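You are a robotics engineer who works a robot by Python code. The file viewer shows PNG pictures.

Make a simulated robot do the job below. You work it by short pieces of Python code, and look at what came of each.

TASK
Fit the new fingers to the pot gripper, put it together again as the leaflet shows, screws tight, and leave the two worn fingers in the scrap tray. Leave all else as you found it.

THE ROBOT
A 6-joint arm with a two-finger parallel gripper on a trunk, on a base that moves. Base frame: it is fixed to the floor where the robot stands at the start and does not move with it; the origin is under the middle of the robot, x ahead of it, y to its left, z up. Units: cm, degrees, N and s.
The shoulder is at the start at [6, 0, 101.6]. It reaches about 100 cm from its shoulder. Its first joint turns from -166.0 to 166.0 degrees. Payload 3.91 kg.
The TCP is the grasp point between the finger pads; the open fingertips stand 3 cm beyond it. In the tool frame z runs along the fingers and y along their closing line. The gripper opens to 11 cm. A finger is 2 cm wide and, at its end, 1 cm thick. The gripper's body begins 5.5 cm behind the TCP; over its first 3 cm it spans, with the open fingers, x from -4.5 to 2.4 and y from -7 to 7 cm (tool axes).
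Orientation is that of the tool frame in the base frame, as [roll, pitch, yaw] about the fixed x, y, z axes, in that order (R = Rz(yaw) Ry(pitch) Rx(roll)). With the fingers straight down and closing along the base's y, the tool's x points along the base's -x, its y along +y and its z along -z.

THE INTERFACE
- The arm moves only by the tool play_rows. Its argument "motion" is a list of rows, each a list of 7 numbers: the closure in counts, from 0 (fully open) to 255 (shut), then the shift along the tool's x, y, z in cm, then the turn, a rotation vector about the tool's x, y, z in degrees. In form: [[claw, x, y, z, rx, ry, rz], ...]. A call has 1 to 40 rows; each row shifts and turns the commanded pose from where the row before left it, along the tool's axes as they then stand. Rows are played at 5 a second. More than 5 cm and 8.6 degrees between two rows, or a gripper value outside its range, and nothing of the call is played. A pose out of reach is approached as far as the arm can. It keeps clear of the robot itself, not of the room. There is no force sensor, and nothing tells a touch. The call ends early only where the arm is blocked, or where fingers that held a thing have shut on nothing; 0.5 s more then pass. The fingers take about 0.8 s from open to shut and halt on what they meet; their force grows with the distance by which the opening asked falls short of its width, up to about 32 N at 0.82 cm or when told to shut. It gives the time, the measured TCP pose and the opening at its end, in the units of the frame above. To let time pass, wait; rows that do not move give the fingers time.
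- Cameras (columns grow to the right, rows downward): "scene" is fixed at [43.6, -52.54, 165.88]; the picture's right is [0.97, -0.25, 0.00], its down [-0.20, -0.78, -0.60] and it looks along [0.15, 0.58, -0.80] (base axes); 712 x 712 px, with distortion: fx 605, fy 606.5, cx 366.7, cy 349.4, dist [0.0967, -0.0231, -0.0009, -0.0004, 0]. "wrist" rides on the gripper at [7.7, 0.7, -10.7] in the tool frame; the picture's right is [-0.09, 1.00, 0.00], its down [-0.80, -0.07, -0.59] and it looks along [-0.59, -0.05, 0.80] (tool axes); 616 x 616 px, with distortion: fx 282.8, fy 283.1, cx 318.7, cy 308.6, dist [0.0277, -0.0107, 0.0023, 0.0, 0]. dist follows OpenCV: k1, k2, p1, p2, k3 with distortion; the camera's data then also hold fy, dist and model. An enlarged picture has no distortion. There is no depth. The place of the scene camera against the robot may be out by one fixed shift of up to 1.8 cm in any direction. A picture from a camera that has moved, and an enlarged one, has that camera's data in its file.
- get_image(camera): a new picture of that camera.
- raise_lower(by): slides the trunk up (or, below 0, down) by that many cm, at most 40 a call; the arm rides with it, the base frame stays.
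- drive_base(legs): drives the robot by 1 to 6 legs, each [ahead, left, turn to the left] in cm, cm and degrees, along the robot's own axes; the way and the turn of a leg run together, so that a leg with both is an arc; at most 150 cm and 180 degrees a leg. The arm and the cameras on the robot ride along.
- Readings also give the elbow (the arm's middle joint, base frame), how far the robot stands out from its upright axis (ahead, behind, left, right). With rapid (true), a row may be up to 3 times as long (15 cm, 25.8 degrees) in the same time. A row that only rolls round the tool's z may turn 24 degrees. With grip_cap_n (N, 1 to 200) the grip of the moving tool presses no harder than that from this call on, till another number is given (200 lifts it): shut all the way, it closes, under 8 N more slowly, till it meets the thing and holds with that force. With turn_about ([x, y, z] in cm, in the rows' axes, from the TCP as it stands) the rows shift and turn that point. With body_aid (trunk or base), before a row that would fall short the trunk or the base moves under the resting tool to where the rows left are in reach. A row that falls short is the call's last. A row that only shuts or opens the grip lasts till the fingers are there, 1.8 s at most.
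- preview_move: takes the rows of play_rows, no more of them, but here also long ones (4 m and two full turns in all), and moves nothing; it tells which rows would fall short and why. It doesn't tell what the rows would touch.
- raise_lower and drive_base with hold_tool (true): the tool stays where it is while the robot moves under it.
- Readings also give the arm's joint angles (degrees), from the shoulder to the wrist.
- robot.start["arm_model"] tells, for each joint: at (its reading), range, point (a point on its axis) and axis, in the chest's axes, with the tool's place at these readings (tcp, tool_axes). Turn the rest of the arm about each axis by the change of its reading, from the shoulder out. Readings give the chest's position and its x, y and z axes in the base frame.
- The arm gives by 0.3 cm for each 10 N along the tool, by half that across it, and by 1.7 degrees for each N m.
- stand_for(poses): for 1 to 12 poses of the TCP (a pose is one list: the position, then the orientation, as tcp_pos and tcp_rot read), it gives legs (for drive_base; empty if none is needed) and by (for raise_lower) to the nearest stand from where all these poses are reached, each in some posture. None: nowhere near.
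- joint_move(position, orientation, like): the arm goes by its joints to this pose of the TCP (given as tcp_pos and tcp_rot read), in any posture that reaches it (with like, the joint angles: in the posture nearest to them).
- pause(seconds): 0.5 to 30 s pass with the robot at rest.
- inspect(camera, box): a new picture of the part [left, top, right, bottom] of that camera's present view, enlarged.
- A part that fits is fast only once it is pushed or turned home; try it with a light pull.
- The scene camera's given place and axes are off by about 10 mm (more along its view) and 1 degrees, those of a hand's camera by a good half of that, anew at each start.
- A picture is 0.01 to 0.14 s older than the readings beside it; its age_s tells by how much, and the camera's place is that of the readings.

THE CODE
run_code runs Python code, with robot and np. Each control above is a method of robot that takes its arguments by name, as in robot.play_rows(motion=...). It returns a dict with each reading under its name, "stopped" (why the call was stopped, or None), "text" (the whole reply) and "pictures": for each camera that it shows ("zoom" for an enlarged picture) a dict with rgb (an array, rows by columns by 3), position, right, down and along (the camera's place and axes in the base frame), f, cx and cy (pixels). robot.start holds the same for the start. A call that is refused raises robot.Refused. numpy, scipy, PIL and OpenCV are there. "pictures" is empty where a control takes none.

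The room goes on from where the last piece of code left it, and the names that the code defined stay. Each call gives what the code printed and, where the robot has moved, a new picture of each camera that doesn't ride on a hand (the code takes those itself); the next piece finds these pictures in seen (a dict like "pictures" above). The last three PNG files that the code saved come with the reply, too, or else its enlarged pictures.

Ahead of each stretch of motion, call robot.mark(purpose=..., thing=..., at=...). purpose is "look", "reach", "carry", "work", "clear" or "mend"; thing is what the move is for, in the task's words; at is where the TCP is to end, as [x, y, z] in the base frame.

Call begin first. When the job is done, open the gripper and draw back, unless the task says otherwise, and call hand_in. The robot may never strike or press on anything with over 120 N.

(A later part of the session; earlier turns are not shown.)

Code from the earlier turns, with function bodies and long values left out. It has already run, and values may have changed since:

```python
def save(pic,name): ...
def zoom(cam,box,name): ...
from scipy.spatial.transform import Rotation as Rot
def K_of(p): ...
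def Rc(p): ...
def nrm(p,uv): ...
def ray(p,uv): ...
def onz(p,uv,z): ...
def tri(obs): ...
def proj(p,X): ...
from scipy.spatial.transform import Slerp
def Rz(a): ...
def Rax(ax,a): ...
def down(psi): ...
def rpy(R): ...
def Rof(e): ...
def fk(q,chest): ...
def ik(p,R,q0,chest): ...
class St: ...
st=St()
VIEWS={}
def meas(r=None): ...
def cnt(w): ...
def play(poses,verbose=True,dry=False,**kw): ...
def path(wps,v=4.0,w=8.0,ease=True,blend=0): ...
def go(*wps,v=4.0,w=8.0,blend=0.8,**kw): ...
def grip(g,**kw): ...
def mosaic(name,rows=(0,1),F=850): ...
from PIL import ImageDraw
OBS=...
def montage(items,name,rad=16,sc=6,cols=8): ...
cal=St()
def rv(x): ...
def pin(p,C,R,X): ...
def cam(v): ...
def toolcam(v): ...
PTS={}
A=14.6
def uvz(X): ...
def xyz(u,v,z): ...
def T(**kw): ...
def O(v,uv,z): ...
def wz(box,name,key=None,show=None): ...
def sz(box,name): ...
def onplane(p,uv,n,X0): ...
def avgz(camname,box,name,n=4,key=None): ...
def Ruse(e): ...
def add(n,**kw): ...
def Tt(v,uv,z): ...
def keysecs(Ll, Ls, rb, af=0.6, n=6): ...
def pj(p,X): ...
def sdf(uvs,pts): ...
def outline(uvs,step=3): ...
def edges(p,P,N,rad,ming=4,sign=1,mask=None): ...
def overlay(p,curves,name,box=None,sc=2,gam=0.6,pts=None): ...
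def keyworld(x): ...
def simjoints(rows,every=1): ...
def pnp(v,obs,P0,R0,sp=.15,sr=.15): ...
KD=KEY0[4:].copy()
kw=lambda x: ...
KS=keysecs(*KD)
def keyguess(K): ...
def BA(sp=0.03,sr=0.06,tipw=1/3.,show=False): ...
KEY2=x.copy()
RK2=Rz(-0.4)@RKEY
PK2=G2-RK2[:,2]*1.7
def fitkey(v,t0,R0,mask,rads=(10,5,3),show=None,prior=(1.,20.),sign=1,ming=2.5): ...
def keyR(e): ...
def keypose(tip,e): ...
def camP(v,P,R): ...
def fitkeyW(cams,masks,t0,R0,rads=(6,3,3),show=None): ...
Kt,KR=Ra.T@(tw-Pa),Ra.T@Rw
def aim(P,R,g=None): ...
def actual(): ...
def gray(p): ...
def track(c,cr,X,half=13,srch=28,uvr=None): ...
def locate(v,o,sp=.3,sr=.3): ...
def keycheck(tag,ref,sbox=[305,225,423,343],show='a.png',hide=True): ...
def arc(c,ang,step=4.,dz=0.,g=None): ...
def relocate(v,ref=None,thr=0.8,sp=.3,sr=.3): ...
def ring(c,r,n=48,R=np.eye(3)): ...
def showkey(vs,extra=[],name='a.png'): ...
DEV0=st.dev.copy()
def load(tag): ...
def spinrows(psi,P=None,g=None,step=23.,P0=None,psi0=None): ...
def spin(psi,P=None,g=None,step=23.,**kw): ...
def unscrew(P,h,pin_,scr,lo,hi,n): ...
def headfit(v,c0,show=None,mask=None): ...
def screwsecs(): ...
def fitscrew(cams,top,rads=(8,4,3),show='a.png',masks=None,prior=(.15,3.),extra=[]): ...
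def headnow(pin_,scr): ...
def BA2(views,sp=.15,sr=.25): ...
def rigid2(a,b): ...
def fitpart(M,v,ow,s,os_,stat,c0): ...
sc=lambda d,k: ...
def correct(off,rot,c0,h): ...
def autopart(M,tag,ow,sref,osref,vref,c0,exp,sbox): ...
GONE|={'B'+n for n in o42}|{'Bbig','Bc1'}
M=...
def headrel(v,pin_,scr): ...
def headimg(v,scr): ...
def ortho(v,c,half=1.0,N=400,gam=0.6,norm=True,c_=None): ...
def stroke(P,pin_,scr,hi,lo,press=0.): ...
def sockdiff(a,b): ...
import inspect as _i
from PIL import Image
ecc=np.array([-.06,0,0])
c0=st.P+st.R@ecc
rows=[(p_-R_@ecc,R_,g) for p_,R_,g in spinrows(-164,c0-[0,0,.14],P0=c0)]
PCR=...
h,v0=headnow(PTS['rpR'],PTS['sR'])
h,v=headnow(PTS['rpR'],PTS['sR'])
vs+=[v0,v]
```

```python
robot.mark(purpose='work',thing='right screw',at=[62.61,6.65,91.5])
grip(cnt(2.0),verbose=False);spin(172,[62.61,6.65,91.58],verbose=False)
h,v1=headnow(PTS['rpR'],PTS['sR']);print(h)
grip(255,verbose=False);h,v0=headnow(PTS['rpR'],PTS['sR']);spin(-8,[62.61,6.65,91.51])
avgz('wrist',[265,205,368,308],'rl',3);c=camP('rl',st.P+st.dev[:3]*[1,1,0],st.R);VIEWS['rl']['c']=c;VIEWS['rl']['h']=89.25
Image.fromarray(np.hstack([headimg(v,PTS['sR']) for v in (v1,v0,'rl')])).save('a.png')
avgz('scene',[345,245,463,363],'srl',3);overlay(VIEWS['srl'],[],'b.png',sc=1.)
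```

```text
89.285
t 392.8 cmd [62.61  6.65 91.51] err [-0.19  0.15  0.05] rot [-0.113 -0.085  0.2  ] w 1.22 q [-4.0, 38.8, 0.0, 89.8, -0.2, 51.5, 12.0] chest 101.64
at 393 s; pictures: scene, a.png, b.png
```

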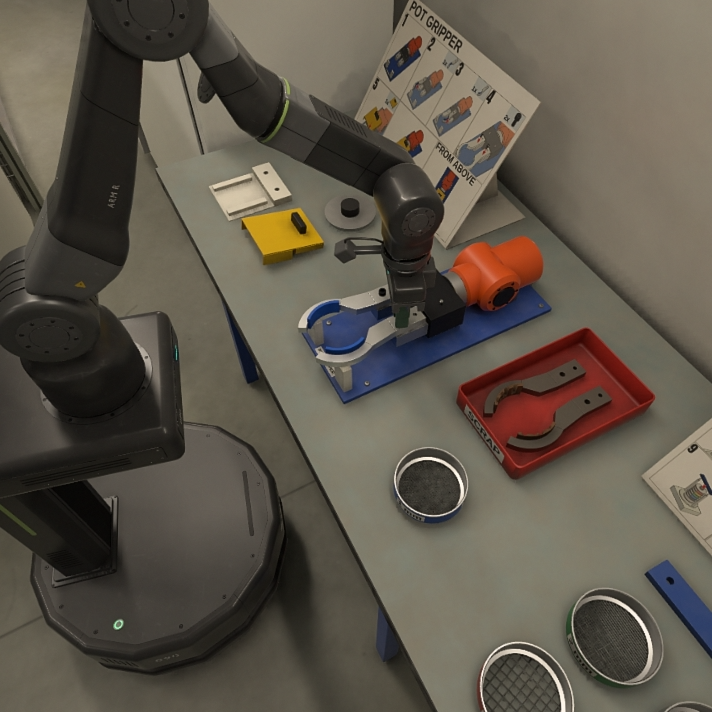

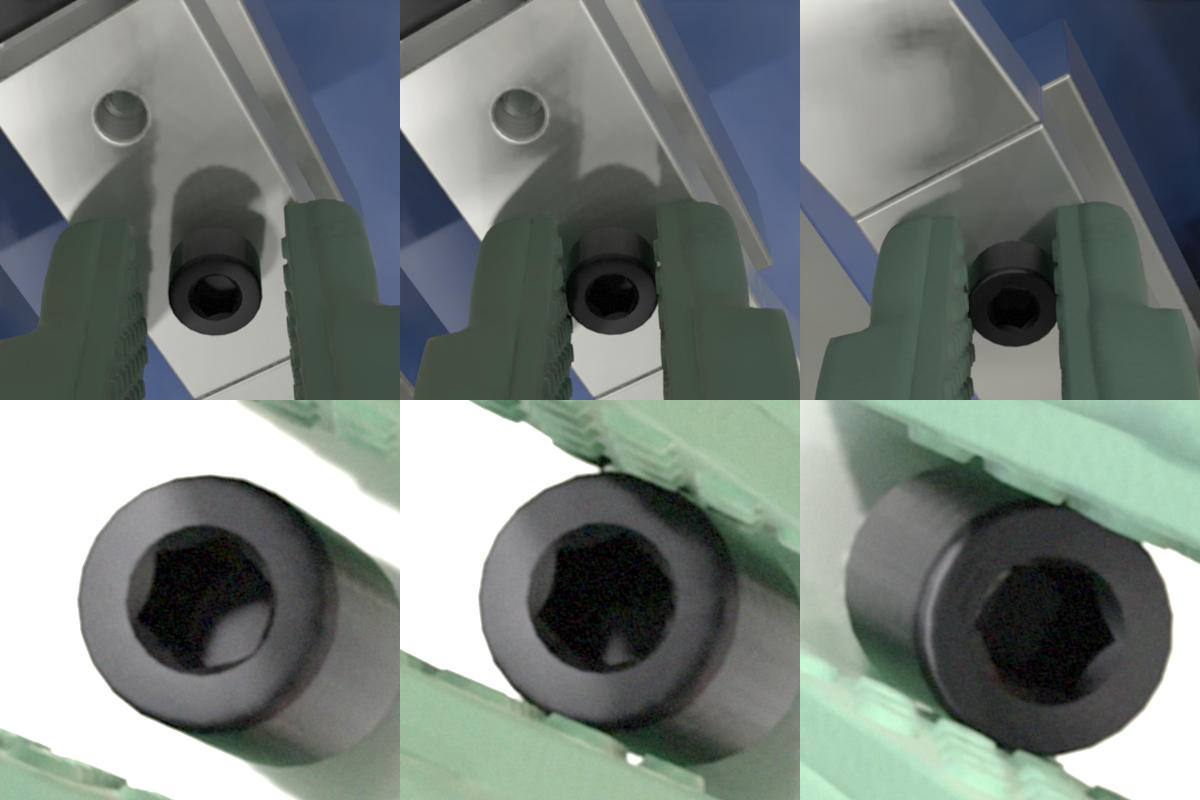

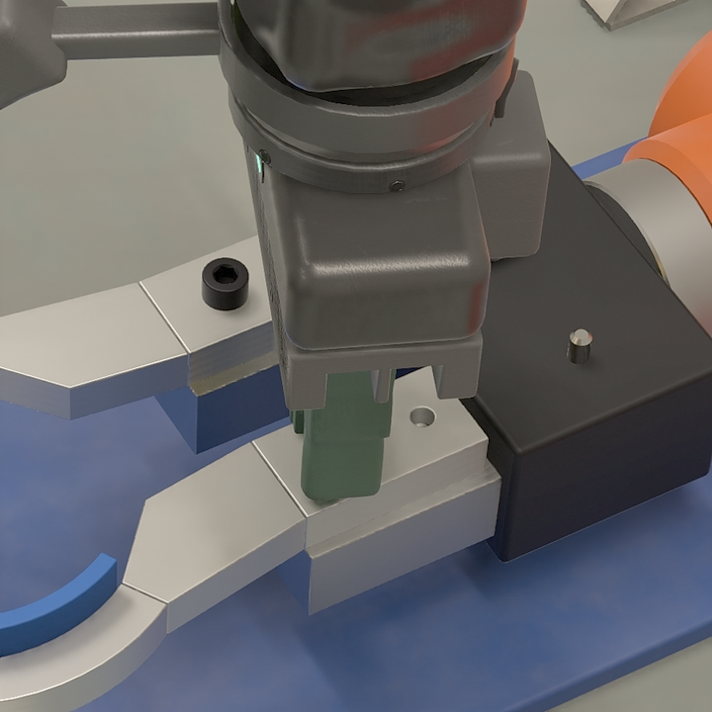

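```python
print(uvz(PK2),RK2,uvz(RK2[:,2]),uvz(RK2[:,0]),KEY2,Kt,KR,KD)
pre=PK2-RK2[:,2]*3
rows=path([(st.P+[0,0,3.2],st.R,cnt(2.2)),(pre+[0,0,1.],RK2,None),(pre,RK2,None)],v=3,w=8,blend=.8)
print(len(rows)); simjoints(rows,3)
```

```text
[66.624  1.126 90.362] [[ 0.245 -0.84   0.485]
 [-0.969 -0.212  0.123]
 [-0.    -0.5   -0.866]] [ 0.5   -0.003 -0.866] [-0.007 -1.    -0.   ] [67.428 -5.179 88.888 -0.41 ] [6.288 0.031 1.632] [[ 0.002 -1.     0.01 ]
 [-0.865 -0.007 -0.501]
 [ 0.501 -0.007 -0.865]] [9.124 3.244 0.956 0.588]
18
0 [62.3 -9.3 92.7] [-3. 38.  0. 89.  0. 53. 11.] 0.0 wrist [ 62.3  -9.4 113.2]
3 [62.7 -7.9 94.6] [-7. 35.  0. 91. -4. 50.  2.] 0.0 wrist [ 61.5  -6.5 115. ]
6 [63.3 -5.7 94.5] [-10.  33.   0.  97. -10.  41. -12.] 0.0 wrist [ 59.9  -3.1 114.5]
9 [63.8 -3.6 94.3] [-13.  32.   0. 102. -15.  31. -27.] 0.0 wrist [ 58.   -0.7 113.7]
12 [64.4 -1.5 94.1] [-15.  31.   0. 106. -18.  21. -45.] 0.0 wrist [ 56.3   0.7 112.8]
15 [65.   0.7 93.9] [-16.  31.   0. 107. -10.  13. -74.] 0.0 wrist [ 55.    1.2 111.9]
17 [65.1  1.1 93. ] [-16.  32.   0. 107.  -6.  11. -82.] 0.0 wrist [ 54.9   1.2 110.7]
at 393 s; pictures: none, as the robot has not moved
```

```python
robot.mark(purpose='reach',thing='hex key',at=[float(a) for a in PK2])
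grip(cnt(2.2),verbose=False)
go((st.P+[0,0,3.2],st.R,None),(pre+[0,0,1.],RK2,None),(pre,RK2,None),v=3,w=8,blend=.8)
m=mosaic('m60');relocate('m60')
avgz('wrist',[215,90,425,300],'k60',2,key='m60');avgz('scene',[345,245,463,363],'s60',6)
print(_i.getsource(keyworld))
M=keyworld(KEY2)
Image.fromarray(np.hstack([overlay(c,[(outline(pj(c,M))[0],(255,0,0))],None,sc=900.5/c['rgb'].shape[0]) for c in map(cam,['k60','s60'])])).save('a.png')
```

```text
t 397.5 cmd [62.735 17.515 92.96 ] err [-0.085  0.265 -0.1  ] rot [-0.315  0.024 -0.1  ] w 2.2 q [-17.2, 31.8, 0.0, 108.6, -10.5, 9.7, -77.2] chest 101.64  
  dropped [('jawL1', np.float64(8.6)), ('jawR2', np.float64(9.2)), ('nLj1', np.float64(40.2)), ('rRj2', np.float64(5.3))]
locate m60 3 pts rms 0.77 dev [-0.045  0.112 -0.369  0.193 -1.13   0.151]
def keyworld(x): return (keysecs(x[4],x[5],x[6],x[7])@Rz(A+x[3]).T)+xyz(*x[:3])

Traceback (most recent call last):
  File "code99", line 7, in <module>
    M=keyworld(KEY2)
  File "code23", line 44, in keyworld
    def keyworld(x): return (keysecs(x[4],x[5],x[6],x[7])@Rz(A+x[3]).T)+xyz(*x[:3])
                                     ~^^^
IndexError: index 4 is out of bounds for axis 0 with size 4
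at 398 s; pictures: scene, m60.png
```

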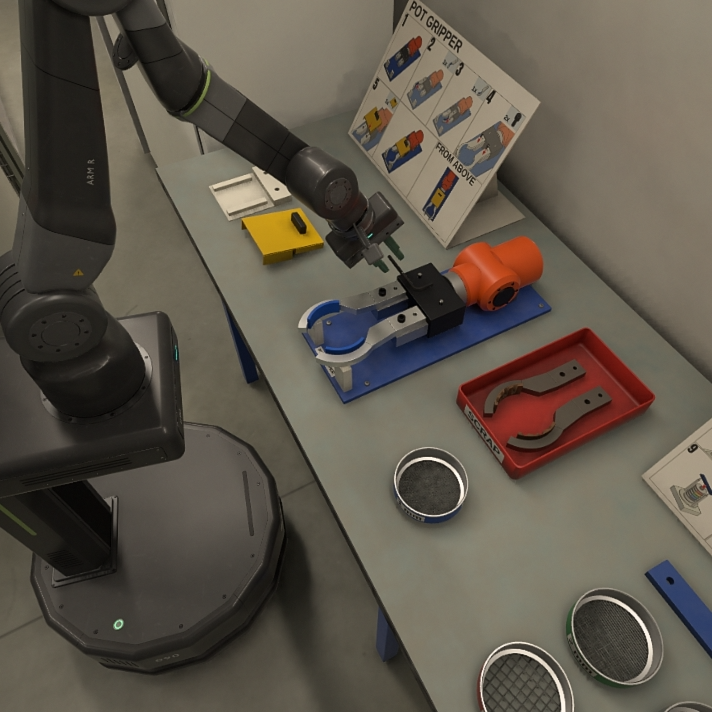

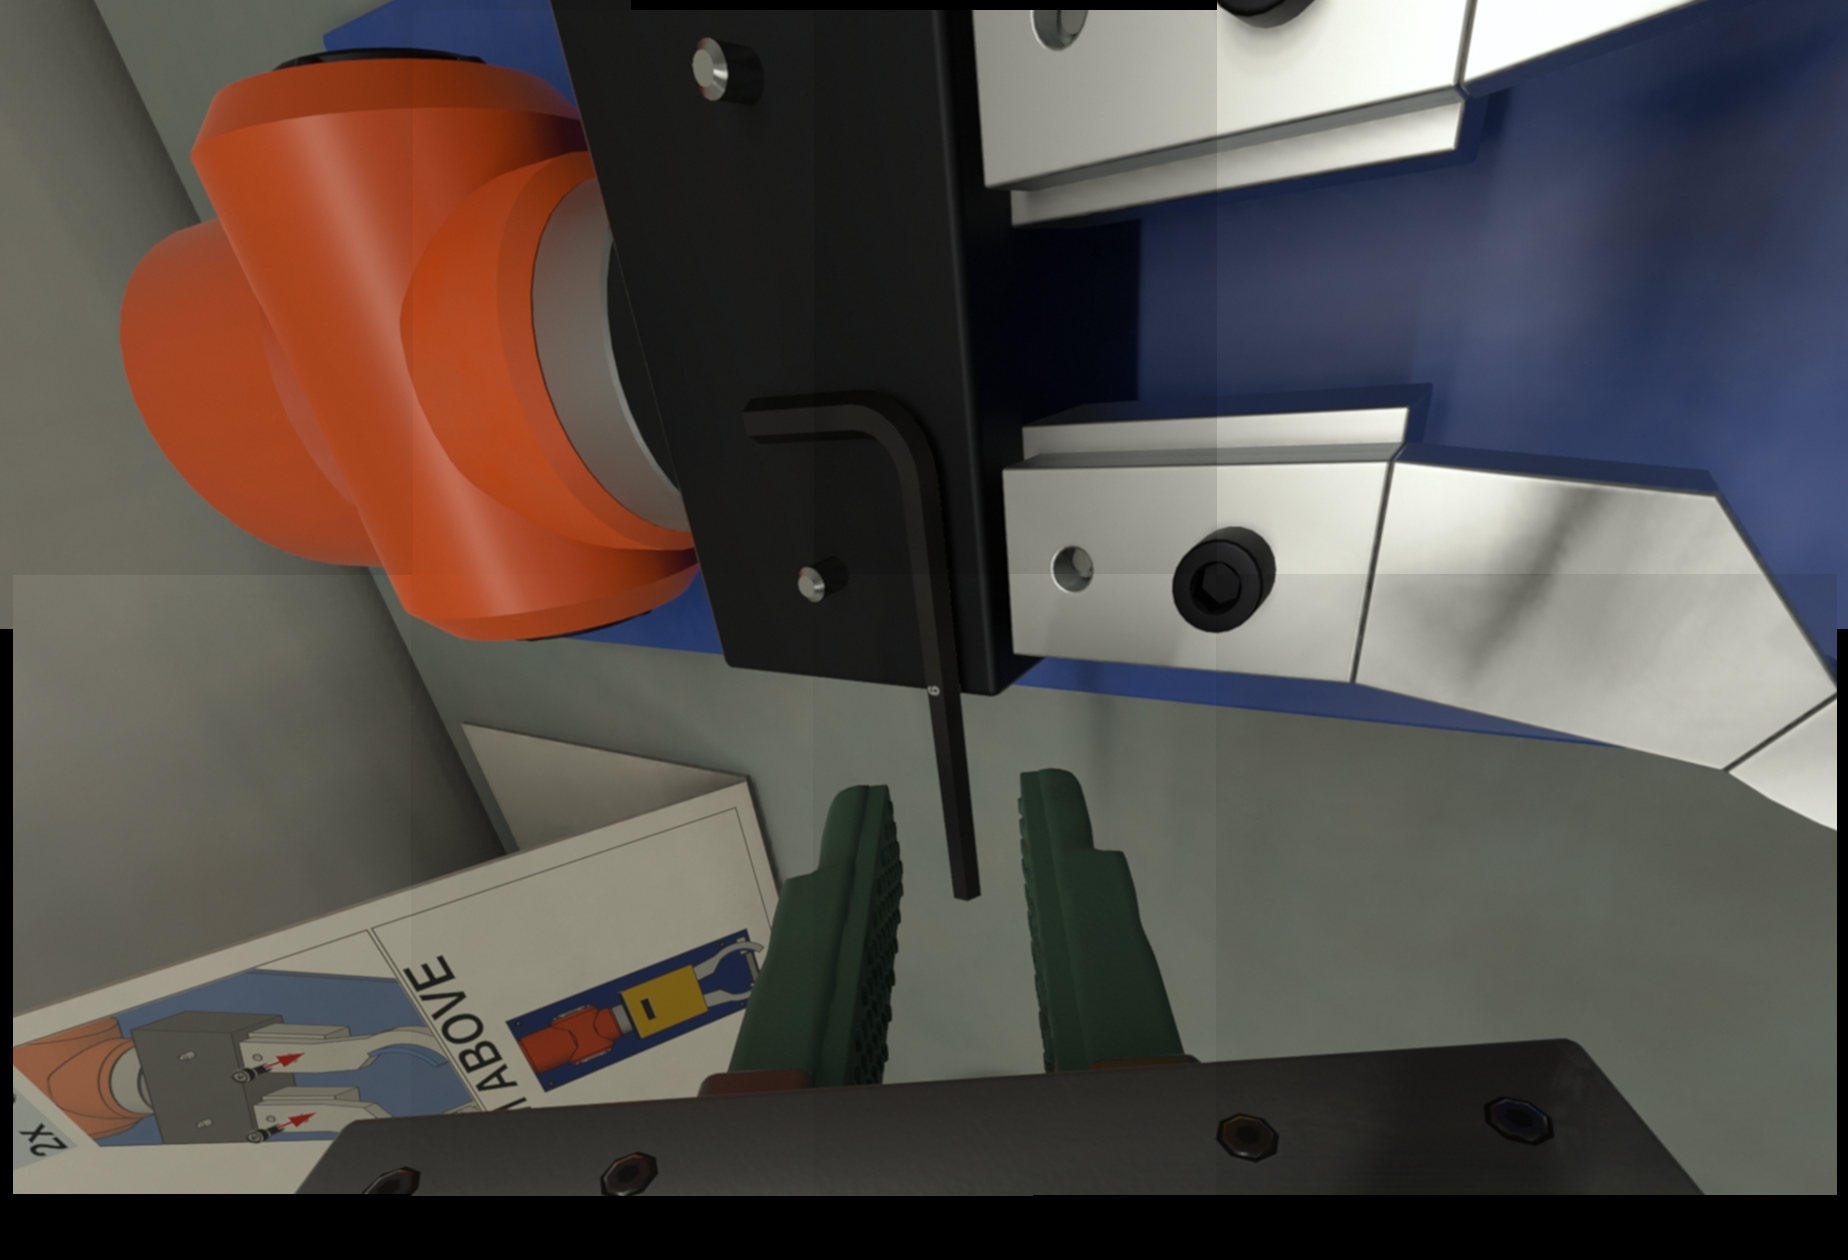

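```python
st.dev=np.array([.1,.17,-.05,0,0,0.])
for n in OBS: OBS[n].pop('m60',None)
c=camP('m60',*actual())
for n in PTS:
    if n in GONE: continue
    q=pj(c,PTS[n])
    if 0<q[0]<1848 and 0<q[1]<1100: print(n,q.round(0),end='; ')
print(cal.dev.get('m11'),cal.dev.get('m12'),VIEWS['m11']['P'])
```

```text
boltFL [1785.  702.]; boltBR [366.  83.]; cpR [718.  67.]; cpL [819. 583.]; jawL1 [1424.  402.]; jawR2 [1473.  142.]; jawL2 [1376.  669.]; npL [1084.  565.]; nLj1 [1408.  454.]; nLj2 [1368.  676.]; noLj [1747.  764.]; noLelb [1739.  484.]; nLe1 [1014.  465.]; rRj2 [1474.   82.]; [-0.064  0.037  0.035 -0.077 -0.28   0.017] [ 0.165  0.113 -0.102  0.053 -0.052 -0.4  ] [65.675 15.454 91.65 ]
at 398 s; pictures: none, as the robot has not moved
```

```python
locate('m60',{'cpR':(708,68),'cpL':(809,585),'jawL1':(1409,407),'jawR2':(1455,149),'npL':(1073,568),'nLj1':(1394,459),'nLj2':(1353,682),'noLj':(1727,770),'nLe1':(1003,469),'rRj2':(1460,86),'sL':(1216,586)})
c=cam('k60');print(KEY2)
Rk=Rz(A+KEY2[3]);tk=xyz(*KEY2[:3])
tw,Rw=fitkeyW([cam('k60'),cam('s60')],[lambda a:True]*2,tk+[0,0,.06],Rk,rads=(10,5,3),show='a.png');print(uvz(tw))
Pa,Ra=actual();t=Ra.T@(tw-Pa);R=Ra.T@Rw;print('in tool',t,R[:,1],R[:,0],'grip pt',t-R[:,1]*t[0]/R[0,1])
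Image.fromarray(np.hstack([ortho('m60',uvz(PTS['sL']),norm=60),ortho('s60',uvz(PTS['sL']),norm=100),ortho('s60',uvz(PTS['sR']),norm=100),ortho('sc3',uvz(PTS['sR']),norm=100)])).save('b.png')
```

```text
dropped [('rRj2', np.float64(4.5))]
locate m60 10 pts rms 1.32 dev [-0.09   0.109 -0.137 -0.135 -0.107  0.274]
[67.428 -5.179 88.888 -0.41 ]
rms 0.46 tip [70.739 -5.148 88.869] S [ 1.     0.006 -0.002] e 90.33
[67.495 -5.167 88.874]
in tool [ 6.415 -0.128  4.657] [-1.     0.004 -0.009] [-0.008 -0.865  0.502] grip pt [ 0.    -0.101  4.603]
at 398 s; pictures: a.png, b.png
```

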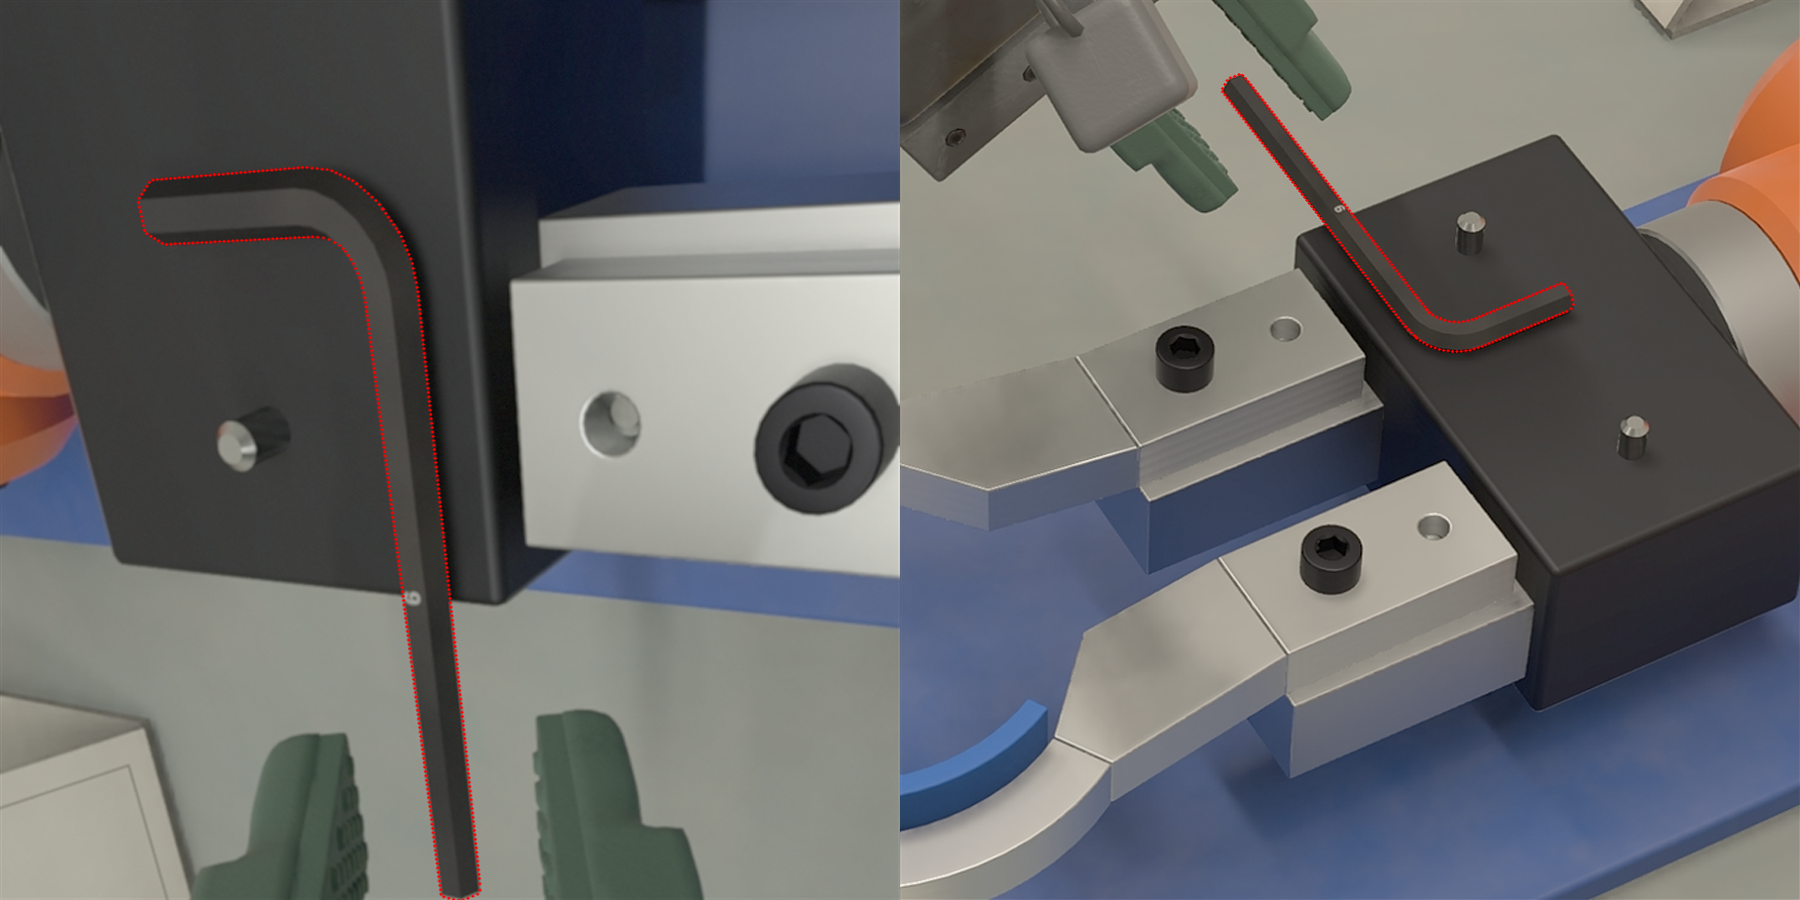

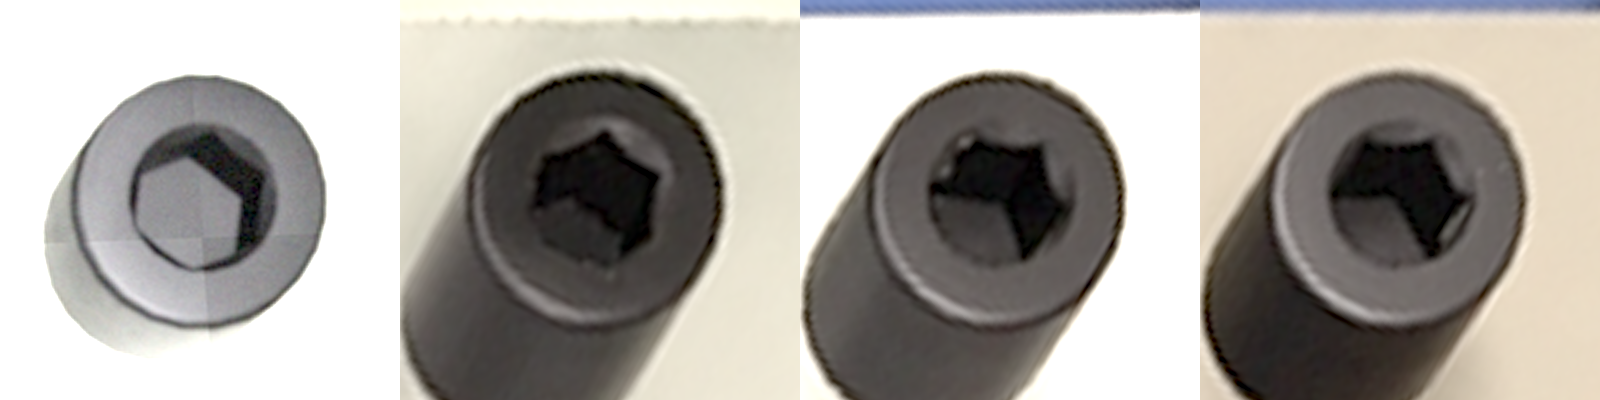

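```python
PK3=st.P+st.R@np.array([.1,-.1,3.0])
robot.mark(purpose='reach',thing='hex key',at=[float(a) for a in PK3])
go((PK3,None,None),v=1.2)
grip(255,grip_cap_n=20)
avgz('wrist',[215,90,425,300],'k61',3)
t,R=fitkey('k61',Kt,KR,lambda a:a[1]<490,rads=(6,3,3),sign=0,ming=1,show='a.png');print(t)
```

```text
t 398.8 cmd [64.297 17.808 90.412] err [-0.237  0.232 -0.272] rot [-0.315  0.024 -0.1  ] w 2.2 q [-16.7, 36.6, 0.0, 107.4, -14.5, 6.2, -73.5] chest 101.64  
t 400.4 cmd [64.297 17.808 90.412] err [-0.067  0.312 -0.192] rot [-0.218  0.048 -0.1  ] w 0.52 q [-16.7, 36.6, 0.0, 107.1, -13.2, 6.6, -74.8] chest 101.64  
k61 rms 0.34 327 grip pt [ 0.    -0.005  1.387] lever 6.314 L [-1.    -0.004 -0.012] S [-0.003 -0.861  0.509] tip [ 6.304 -2.774  3.116]
[6.314 0.018 1.465]
at 400 s; pictures: scene, a.png
```

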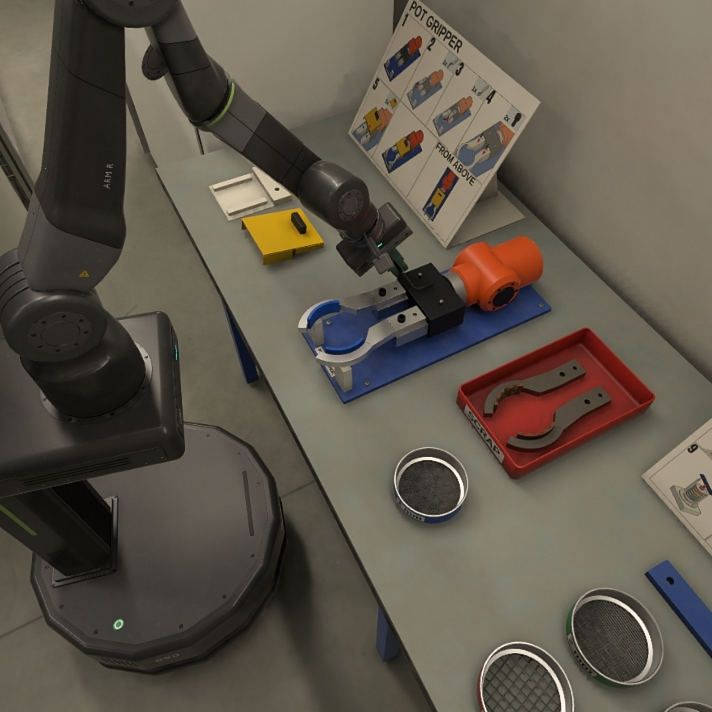

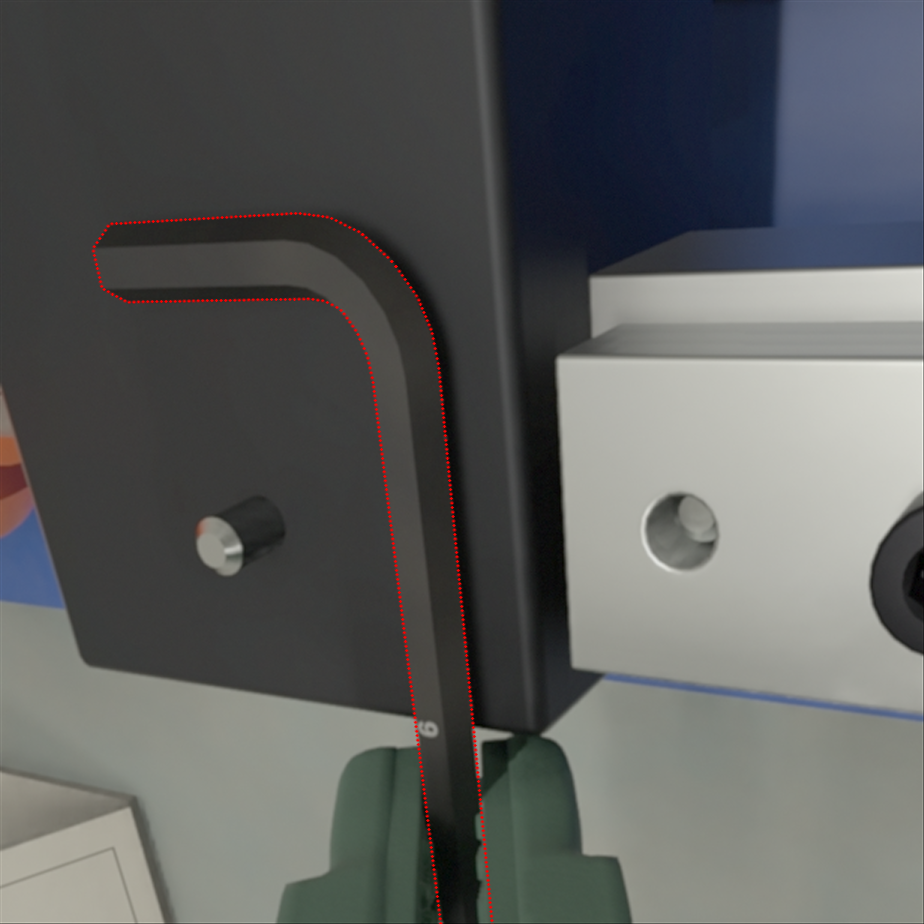

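```python
Kt,KR=t,R
print({k:v.round(2) for k,v in cal.dev.items() if k in ['m13','m14','m15','m16','m17','m18','m19','m20','m21','m22','m23','m24','m25','m26']},DEV0)
print([(k,uvz(VIEWS[k]['P']).round(1)) for k in ['m13','m14','m15','m16','m17','m18','m19','m20','m21','m22','m23','m24','m25'] if k in VIEWS])
Ph,Rh=keypose(PTS['sL']+[0,0,.6],203)
print(uvz(Ph),uvz(Rh[:,2]))
sl=Slerp([0,1],Rot.from_matrix([st.R,Rh]))
wps=[(st.P+[0,0,2.5],st.R,None),((st.P+Ph)/2*[1,1,0]+[0,0,95.5],sl(.5).as_matrix(),None),(Ph+[0,0,1.5],Rh,None),(Ph,Rh,None)]
rows=path(wps,v=2.5,w=7,blend=.8);simjoints(rows,2)
for p_,R_,g in rows[::2]:
    M=KS.reshape(-1,3)@(R_@KR).T+p_+R_@Kt
    B=np.array([[x,y,z] for x in(-4.5,2.4) for y in(-7,7) for z in(-5.5,-8.5)])@R_.T+p_
    print(uvz(M[M[:,2].argmin()]).round(1),uvz(B[B[:,2].argmin()]).round(1))
```

```text
{'m13': array([ 0.11,  0.08, -0.03, -0.04, -0.32, -0.14]), 'm14': array([ 0.07,  0.08, -0.02, -0.1 , -0.44, -0.09]), 'm15': array([ 0.14,  0.13,  0.04,  0.09, -0.1 , -0.33]), 'm16': array([ 0.14,  0.13,  0.05,  0.06, -0.04, -0.29]), 'm19': array([ 0.05,  0.2 ,  0.1 ,  0.13,  0.22, -0.06]), 'm20': array([0.02, 0.19, 0.11, 0.19, 0.06, 0.25]), 'm21': array([0.04, 0.24, 0.17, 0.19, 0.03, 0.08]), 'm22': array([0.04, 0.25, 0.19, 0.15, 0.14, 0.23]), 'm23': array([ 0.05,  0.15,  0.02,  0.15, -0.23,  0.33]), 'm25': array([-0.05,  0.  ,  0.06, -0.17,  0.03,  0.21]), 'm26': array([-0.  ,  0.08,  0.07, -0.  , -0.01, -0.03])} [ 0.014  0.188  0.105  0.136 -0.024  0.256]
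[('m13', array([60.3,  3.3, 93.5])), ('m14', array([60.3,  3.3, 92.9])), ('m15', array([58.8,  2.5, 92.8])), ('m16', array([57.1,  1. , 92.8])), ('m19', array([56. , -7.9, 93.6])), ('m20', array([56.1, -8. , 92.7])), ('m21', array([56. , -8.4, 92.7])), ('m22', array([55.9, -8.9, 92.7])), ('m23', array([ 56.8, -12.6,  92.7])), ('m25', array([66.6,  1.1, 90.4]))]
[56.14  -4.19  93.773] [ 0.348 -0.787 -0.509]
0 [66.7  1.  91.4] [-16.  35.   0. 105.  -6.  10. -83.] 0.0 wrist [ 56.5   1.1 109.2]
2 [66.1  0.7 93.2] [-17.  33.   0. 105. -11.  16. -84.] 0.0 wrist [ 56.9   1.5 111.5]
4 [65.   0.2 93.8] [-18.  32.   0. 105. -20.  23. -87.] 0.0 wrist [ 57.4   2.5 112.7]
6 [63.9 -0.4 94.3] [-19.  31.   0. 105. -28.  29. -91.] 0.0 wrist [ 57.7   3.9 113.4]
8 [62.8 -0.9 94.8] [-20.  31.   0. 106. -35.  34. -95.] 0.0 wrist [ 57.7   5.4 113.7]
10 [61.8 -1.4 95.3] [-22.  31.   0. 108. -43.  39. -99.] 0.0 wrist [ 57.4   6.9 113.5]
12 [60.7 -2.  95.5] [ -23.   31.    0.  111.  -52.   43. -102.] 0.0 wrist [ 56.6   8.5 112.7]
14 [59.6 -2.5 95.4] [ -24.   32.    0.  114.  -61.   46. -105.] 0.0 wrist [ 55.5   9.8 111.3]
16 [58.5 -3.  95.4] [ -25.   33.    0.  118.  -71.   49. -107.] 0.0 wrist [ 53.8  10.9 109.6]
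18 [57.4 -3.6 95.3] [ -24.   34.    0.  122.  -81.   52. -108.] 0.0 wrist [ 51.8  11.7 107.9]
20 [56.4 -4.1 95.1] [ -24.   36.    0.  126.  -92.   56. -110.] 0.0 wrist [ 49.5  12.  105.9]
22 [56.1 -4.2 93.8] [ -23.   38.    0.  127.  -96.   56. -107.] 0.0 wrist [ 49.   12.  104.2]
[70.6 -5.5 89.8] [57.9  5.6 92.7]
[66.6  3.4 91.5] [57.   4.6 94.6]
[64.9  2.6 91.6] [55.6  2.8 95.6]
[63.3  1.7 91.8] [54.4  1.2 96.8]
[61.6  0.6 92.1] [53.4 -0.4 98.1]
[60.1 -0.5 92.6] [62.   8.4 97.1]
[58.7 -1.8 92.9] [59.5  7.9 95.7]
[57.4 -2.7 93. ] [56.9  7.  94.4]
[65.6 -3.2 93.1] [54.2  5.7 93.3]
[64.2 -3.1 92.3] [51.6  4.  92.5]
[62.7 -3.1 91.3] [49.2  2.  91.9]
[62.7 -2.7 89.8] [48.7  1.6 90.5]
at 400 s; pictures: none, as the robot has not moved
```

```python
st.dev=np.array([.05,.18,.08,.12,0,.1])
Pc,Rc_,_=aim(Ph-[0,0,.15],Rh)
robot.mark(purpose='carry',thing='hex key',at=[float(a) for a in Pc])
sl=Slerp([0,1],Rot.from_matrix([st.R,Rc_]))
go((st.P+[0,0,2.5],st.R,None),((st.P+Pc)/2*[1,1,0]+[0,0,95.5],sl(.5).as_matrix(),None),(Pc+[0,0,1.6],Rc_,None),(Pc,Rc_,None),v=2.,w=6.5,blend=.8)
t,R=keycheck('62',None,[335,225,453,343],hide=False)
avgz('scene',[280,215,440,375],'s62b',2);overlay(VIEWS['s62b'],[],'b.png',sc=1.3)
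```

```text
t 406.2 cmd [55.333  9.917 93.543] err [-0.143  0.183 -0.123] rot [-0.033 -0.278 -0.317] w 0.52 q [-23.6, 38.8, 0.0, 127.0, -95.8, 57.1, -106.0] chest 101.64  
  dropped [('lab2', np.float64(27.9)), ('rRj1', np.float64(21.4)), ('rRj2', np.float64(22.9)), ('roRj', np.float64(21.1)), ('roRelb', np.float64(4.2))]
locate m62 6 pts rms 1.44 dev [ 0.03   0.262 -0.134  0.206 -0.09  -0.285]
rms 0.47 tip [62.482 -2.859 89.386] S [-0.001  0.016 -1.   ] e -157.16
in hand: shift [-0.021  0.004  0.168] turn [0.868 0.298 0.058]
at 406 s; pictures: scene, a.png, b.png
```

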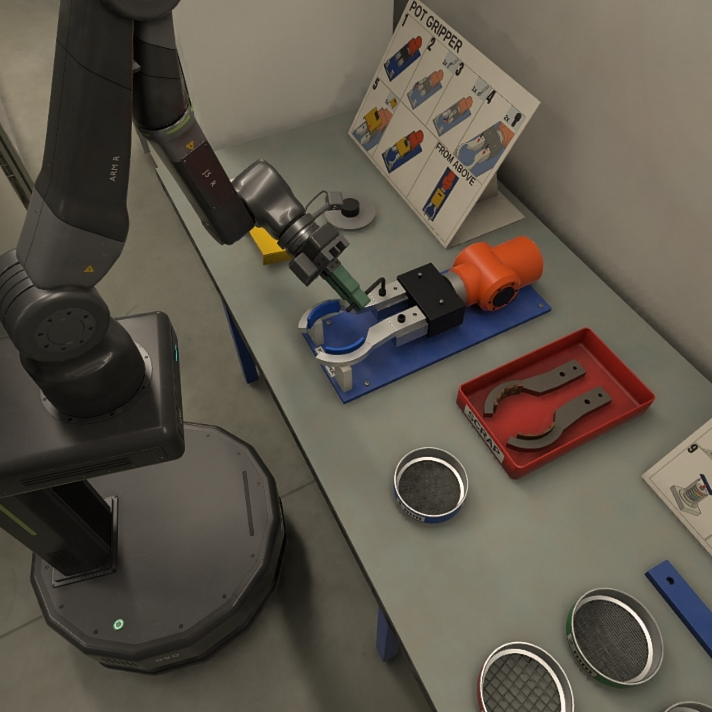

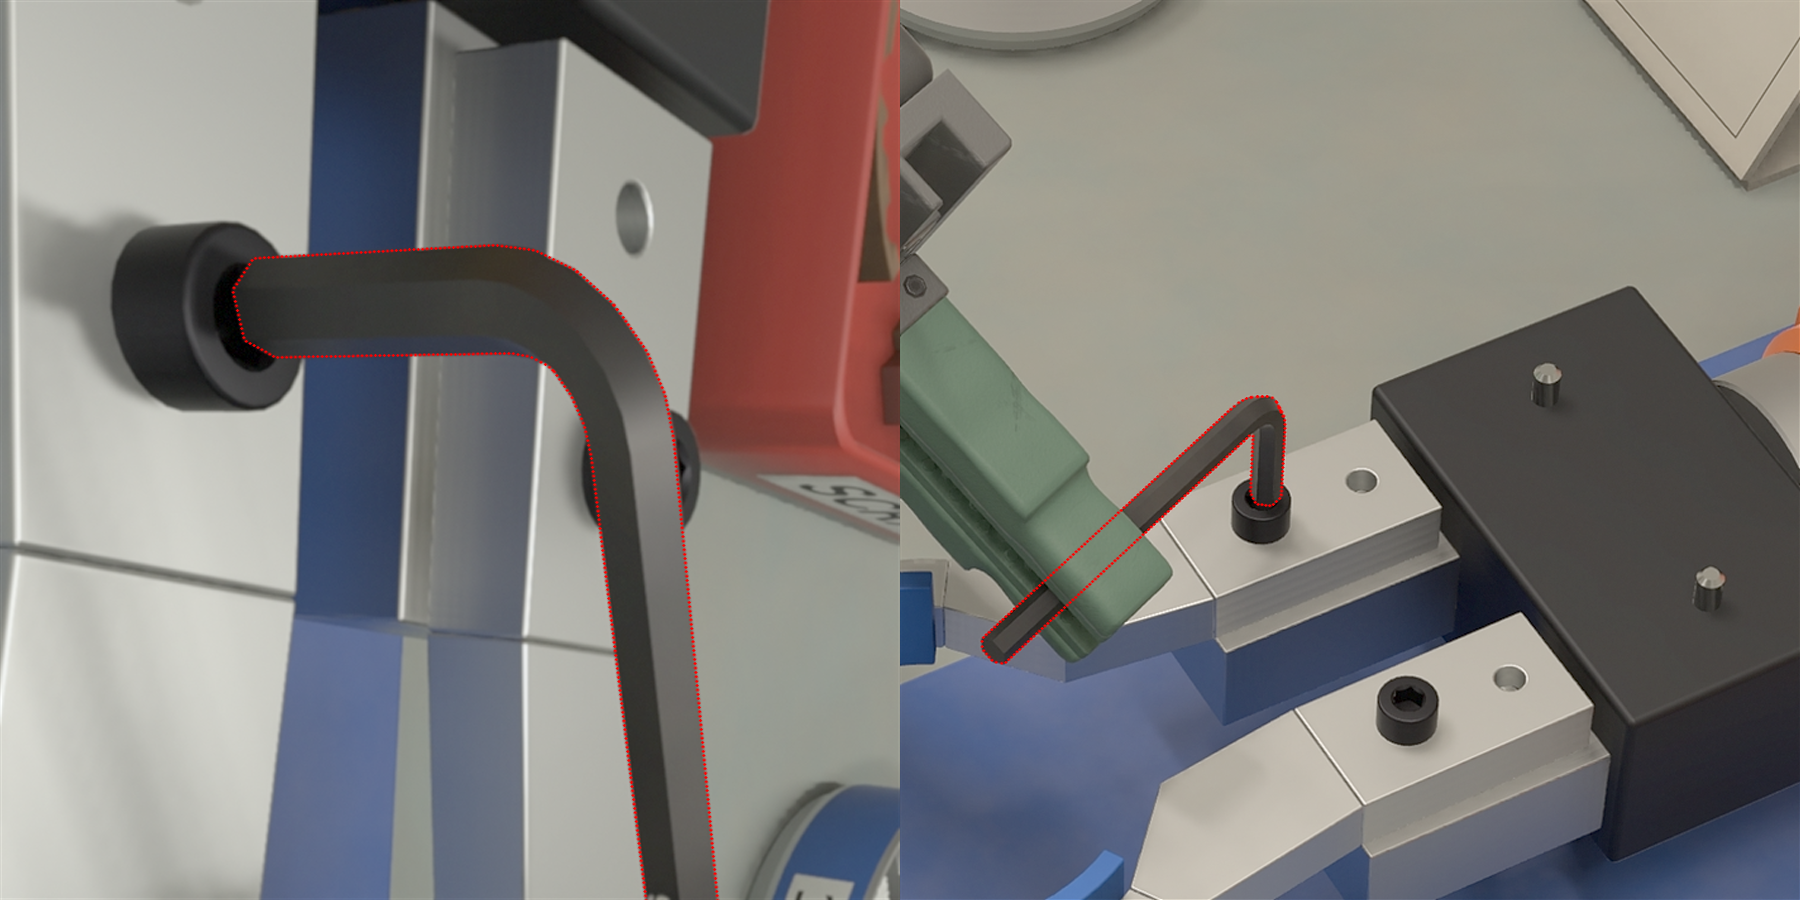

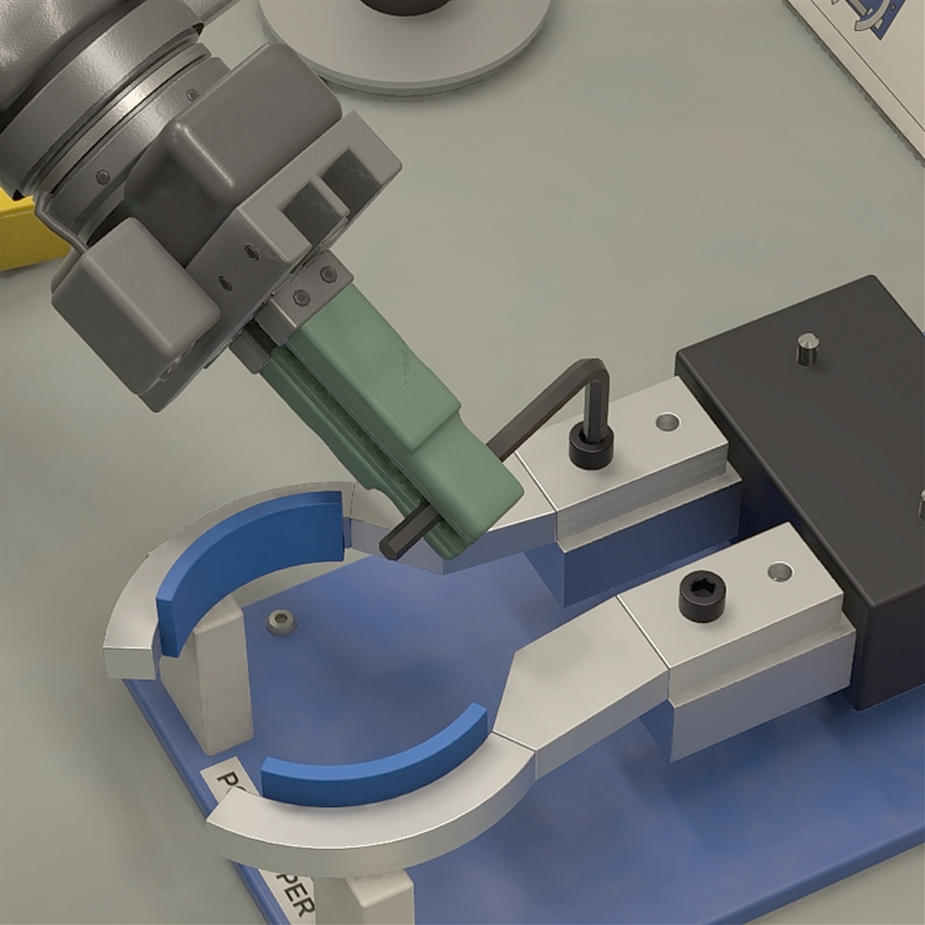

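```python
avgz('wrist',[215,90,425,300],'k62w',3,key='m62')
t1,R1=fitkey('k62w',Kt,KR,lambda a:a[1]<490,rads=(6,3,3),sign=0,ming=1);print(t1,t)
avgz('wrist',[195,115,298,218],'k62z',3,key='m62')
def headrings(s): return [ring(s,.64,48),ring(s-[0,0,.78],.64,48),ring(s,.36,36)]
Image.fromarray(np.hstack([overlay(c,[(pj(c,e),(0,255,0)) for e in headrings(PTS['sL'])+[ring(PTS['npL'],.35,24),ring(PTS['rpR'],.35,24)]],None,box,sc=sc_) for c,box,sc_ in ((cam('k62z'),[0,0,600,600],1.5),(cam('s62'),[190,290,390,490],4.5))])).save('a.png')
c=cam('m62');im=Image.fromarray(c['rgb']);d=ImageDraw.Draw(im)
for n in PTS:
    if n in GONE: continue
    q=pj(c,PTS[n])
    if 0<q[0]<1848 and 0<q[1]<1200: d.ellipse([q[0]-2,q[1]-2,q[0]+2,q[1]+2],fill=(255,0,0));d.text((q[0]+5,q[1]),n,fill=(0,255,0));print(n,q.round(0),end='; ')
im.save('b.png')
```

```text
k62w rms 0.32 325 grip pt [ 0.    -0.006  1.494] lever 6.299 L [-1.    -0.006 -0.007] S [ 0.001 -0.866  0.5  ] tip [ 6.303 -2.779  3.161]
[6.299 0.031 1.54 ] [6.293 0.023 1.633]
boltFR [771. 843.]; boltFL [214. 930.]; lab1 [ 445. 1083.]; lab2 [ 441. 1036.]; cpR [993. 110.]; jawR1 [898. 634.]; jawL1 [700. 599.]; jawR2 [798. 616.]; lab3 [ 668. 1007.]; lab4 [669. 969.]; scr1 [988. 542.]; scr2 [1126.  581.]; scr3 [1035.  538.]; jawL2 [507. 566.]; npL [679. 256.]; nLj1 [742. 604.]; nLj2 [595. 578.]; noLj [557. 899.]; noLelb [719. 805.]; nLe1 [755. 212.]; rpR [921. 401.]; rRj1 [937. 638.]; rRj2 [862. 625.]; roRj [934. 829.]; roRelb [862. 791.]; rRe1 [963. 363.]; rtip [ 845. 1139.];
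at 406 s; pictures: a.png, b.png
```

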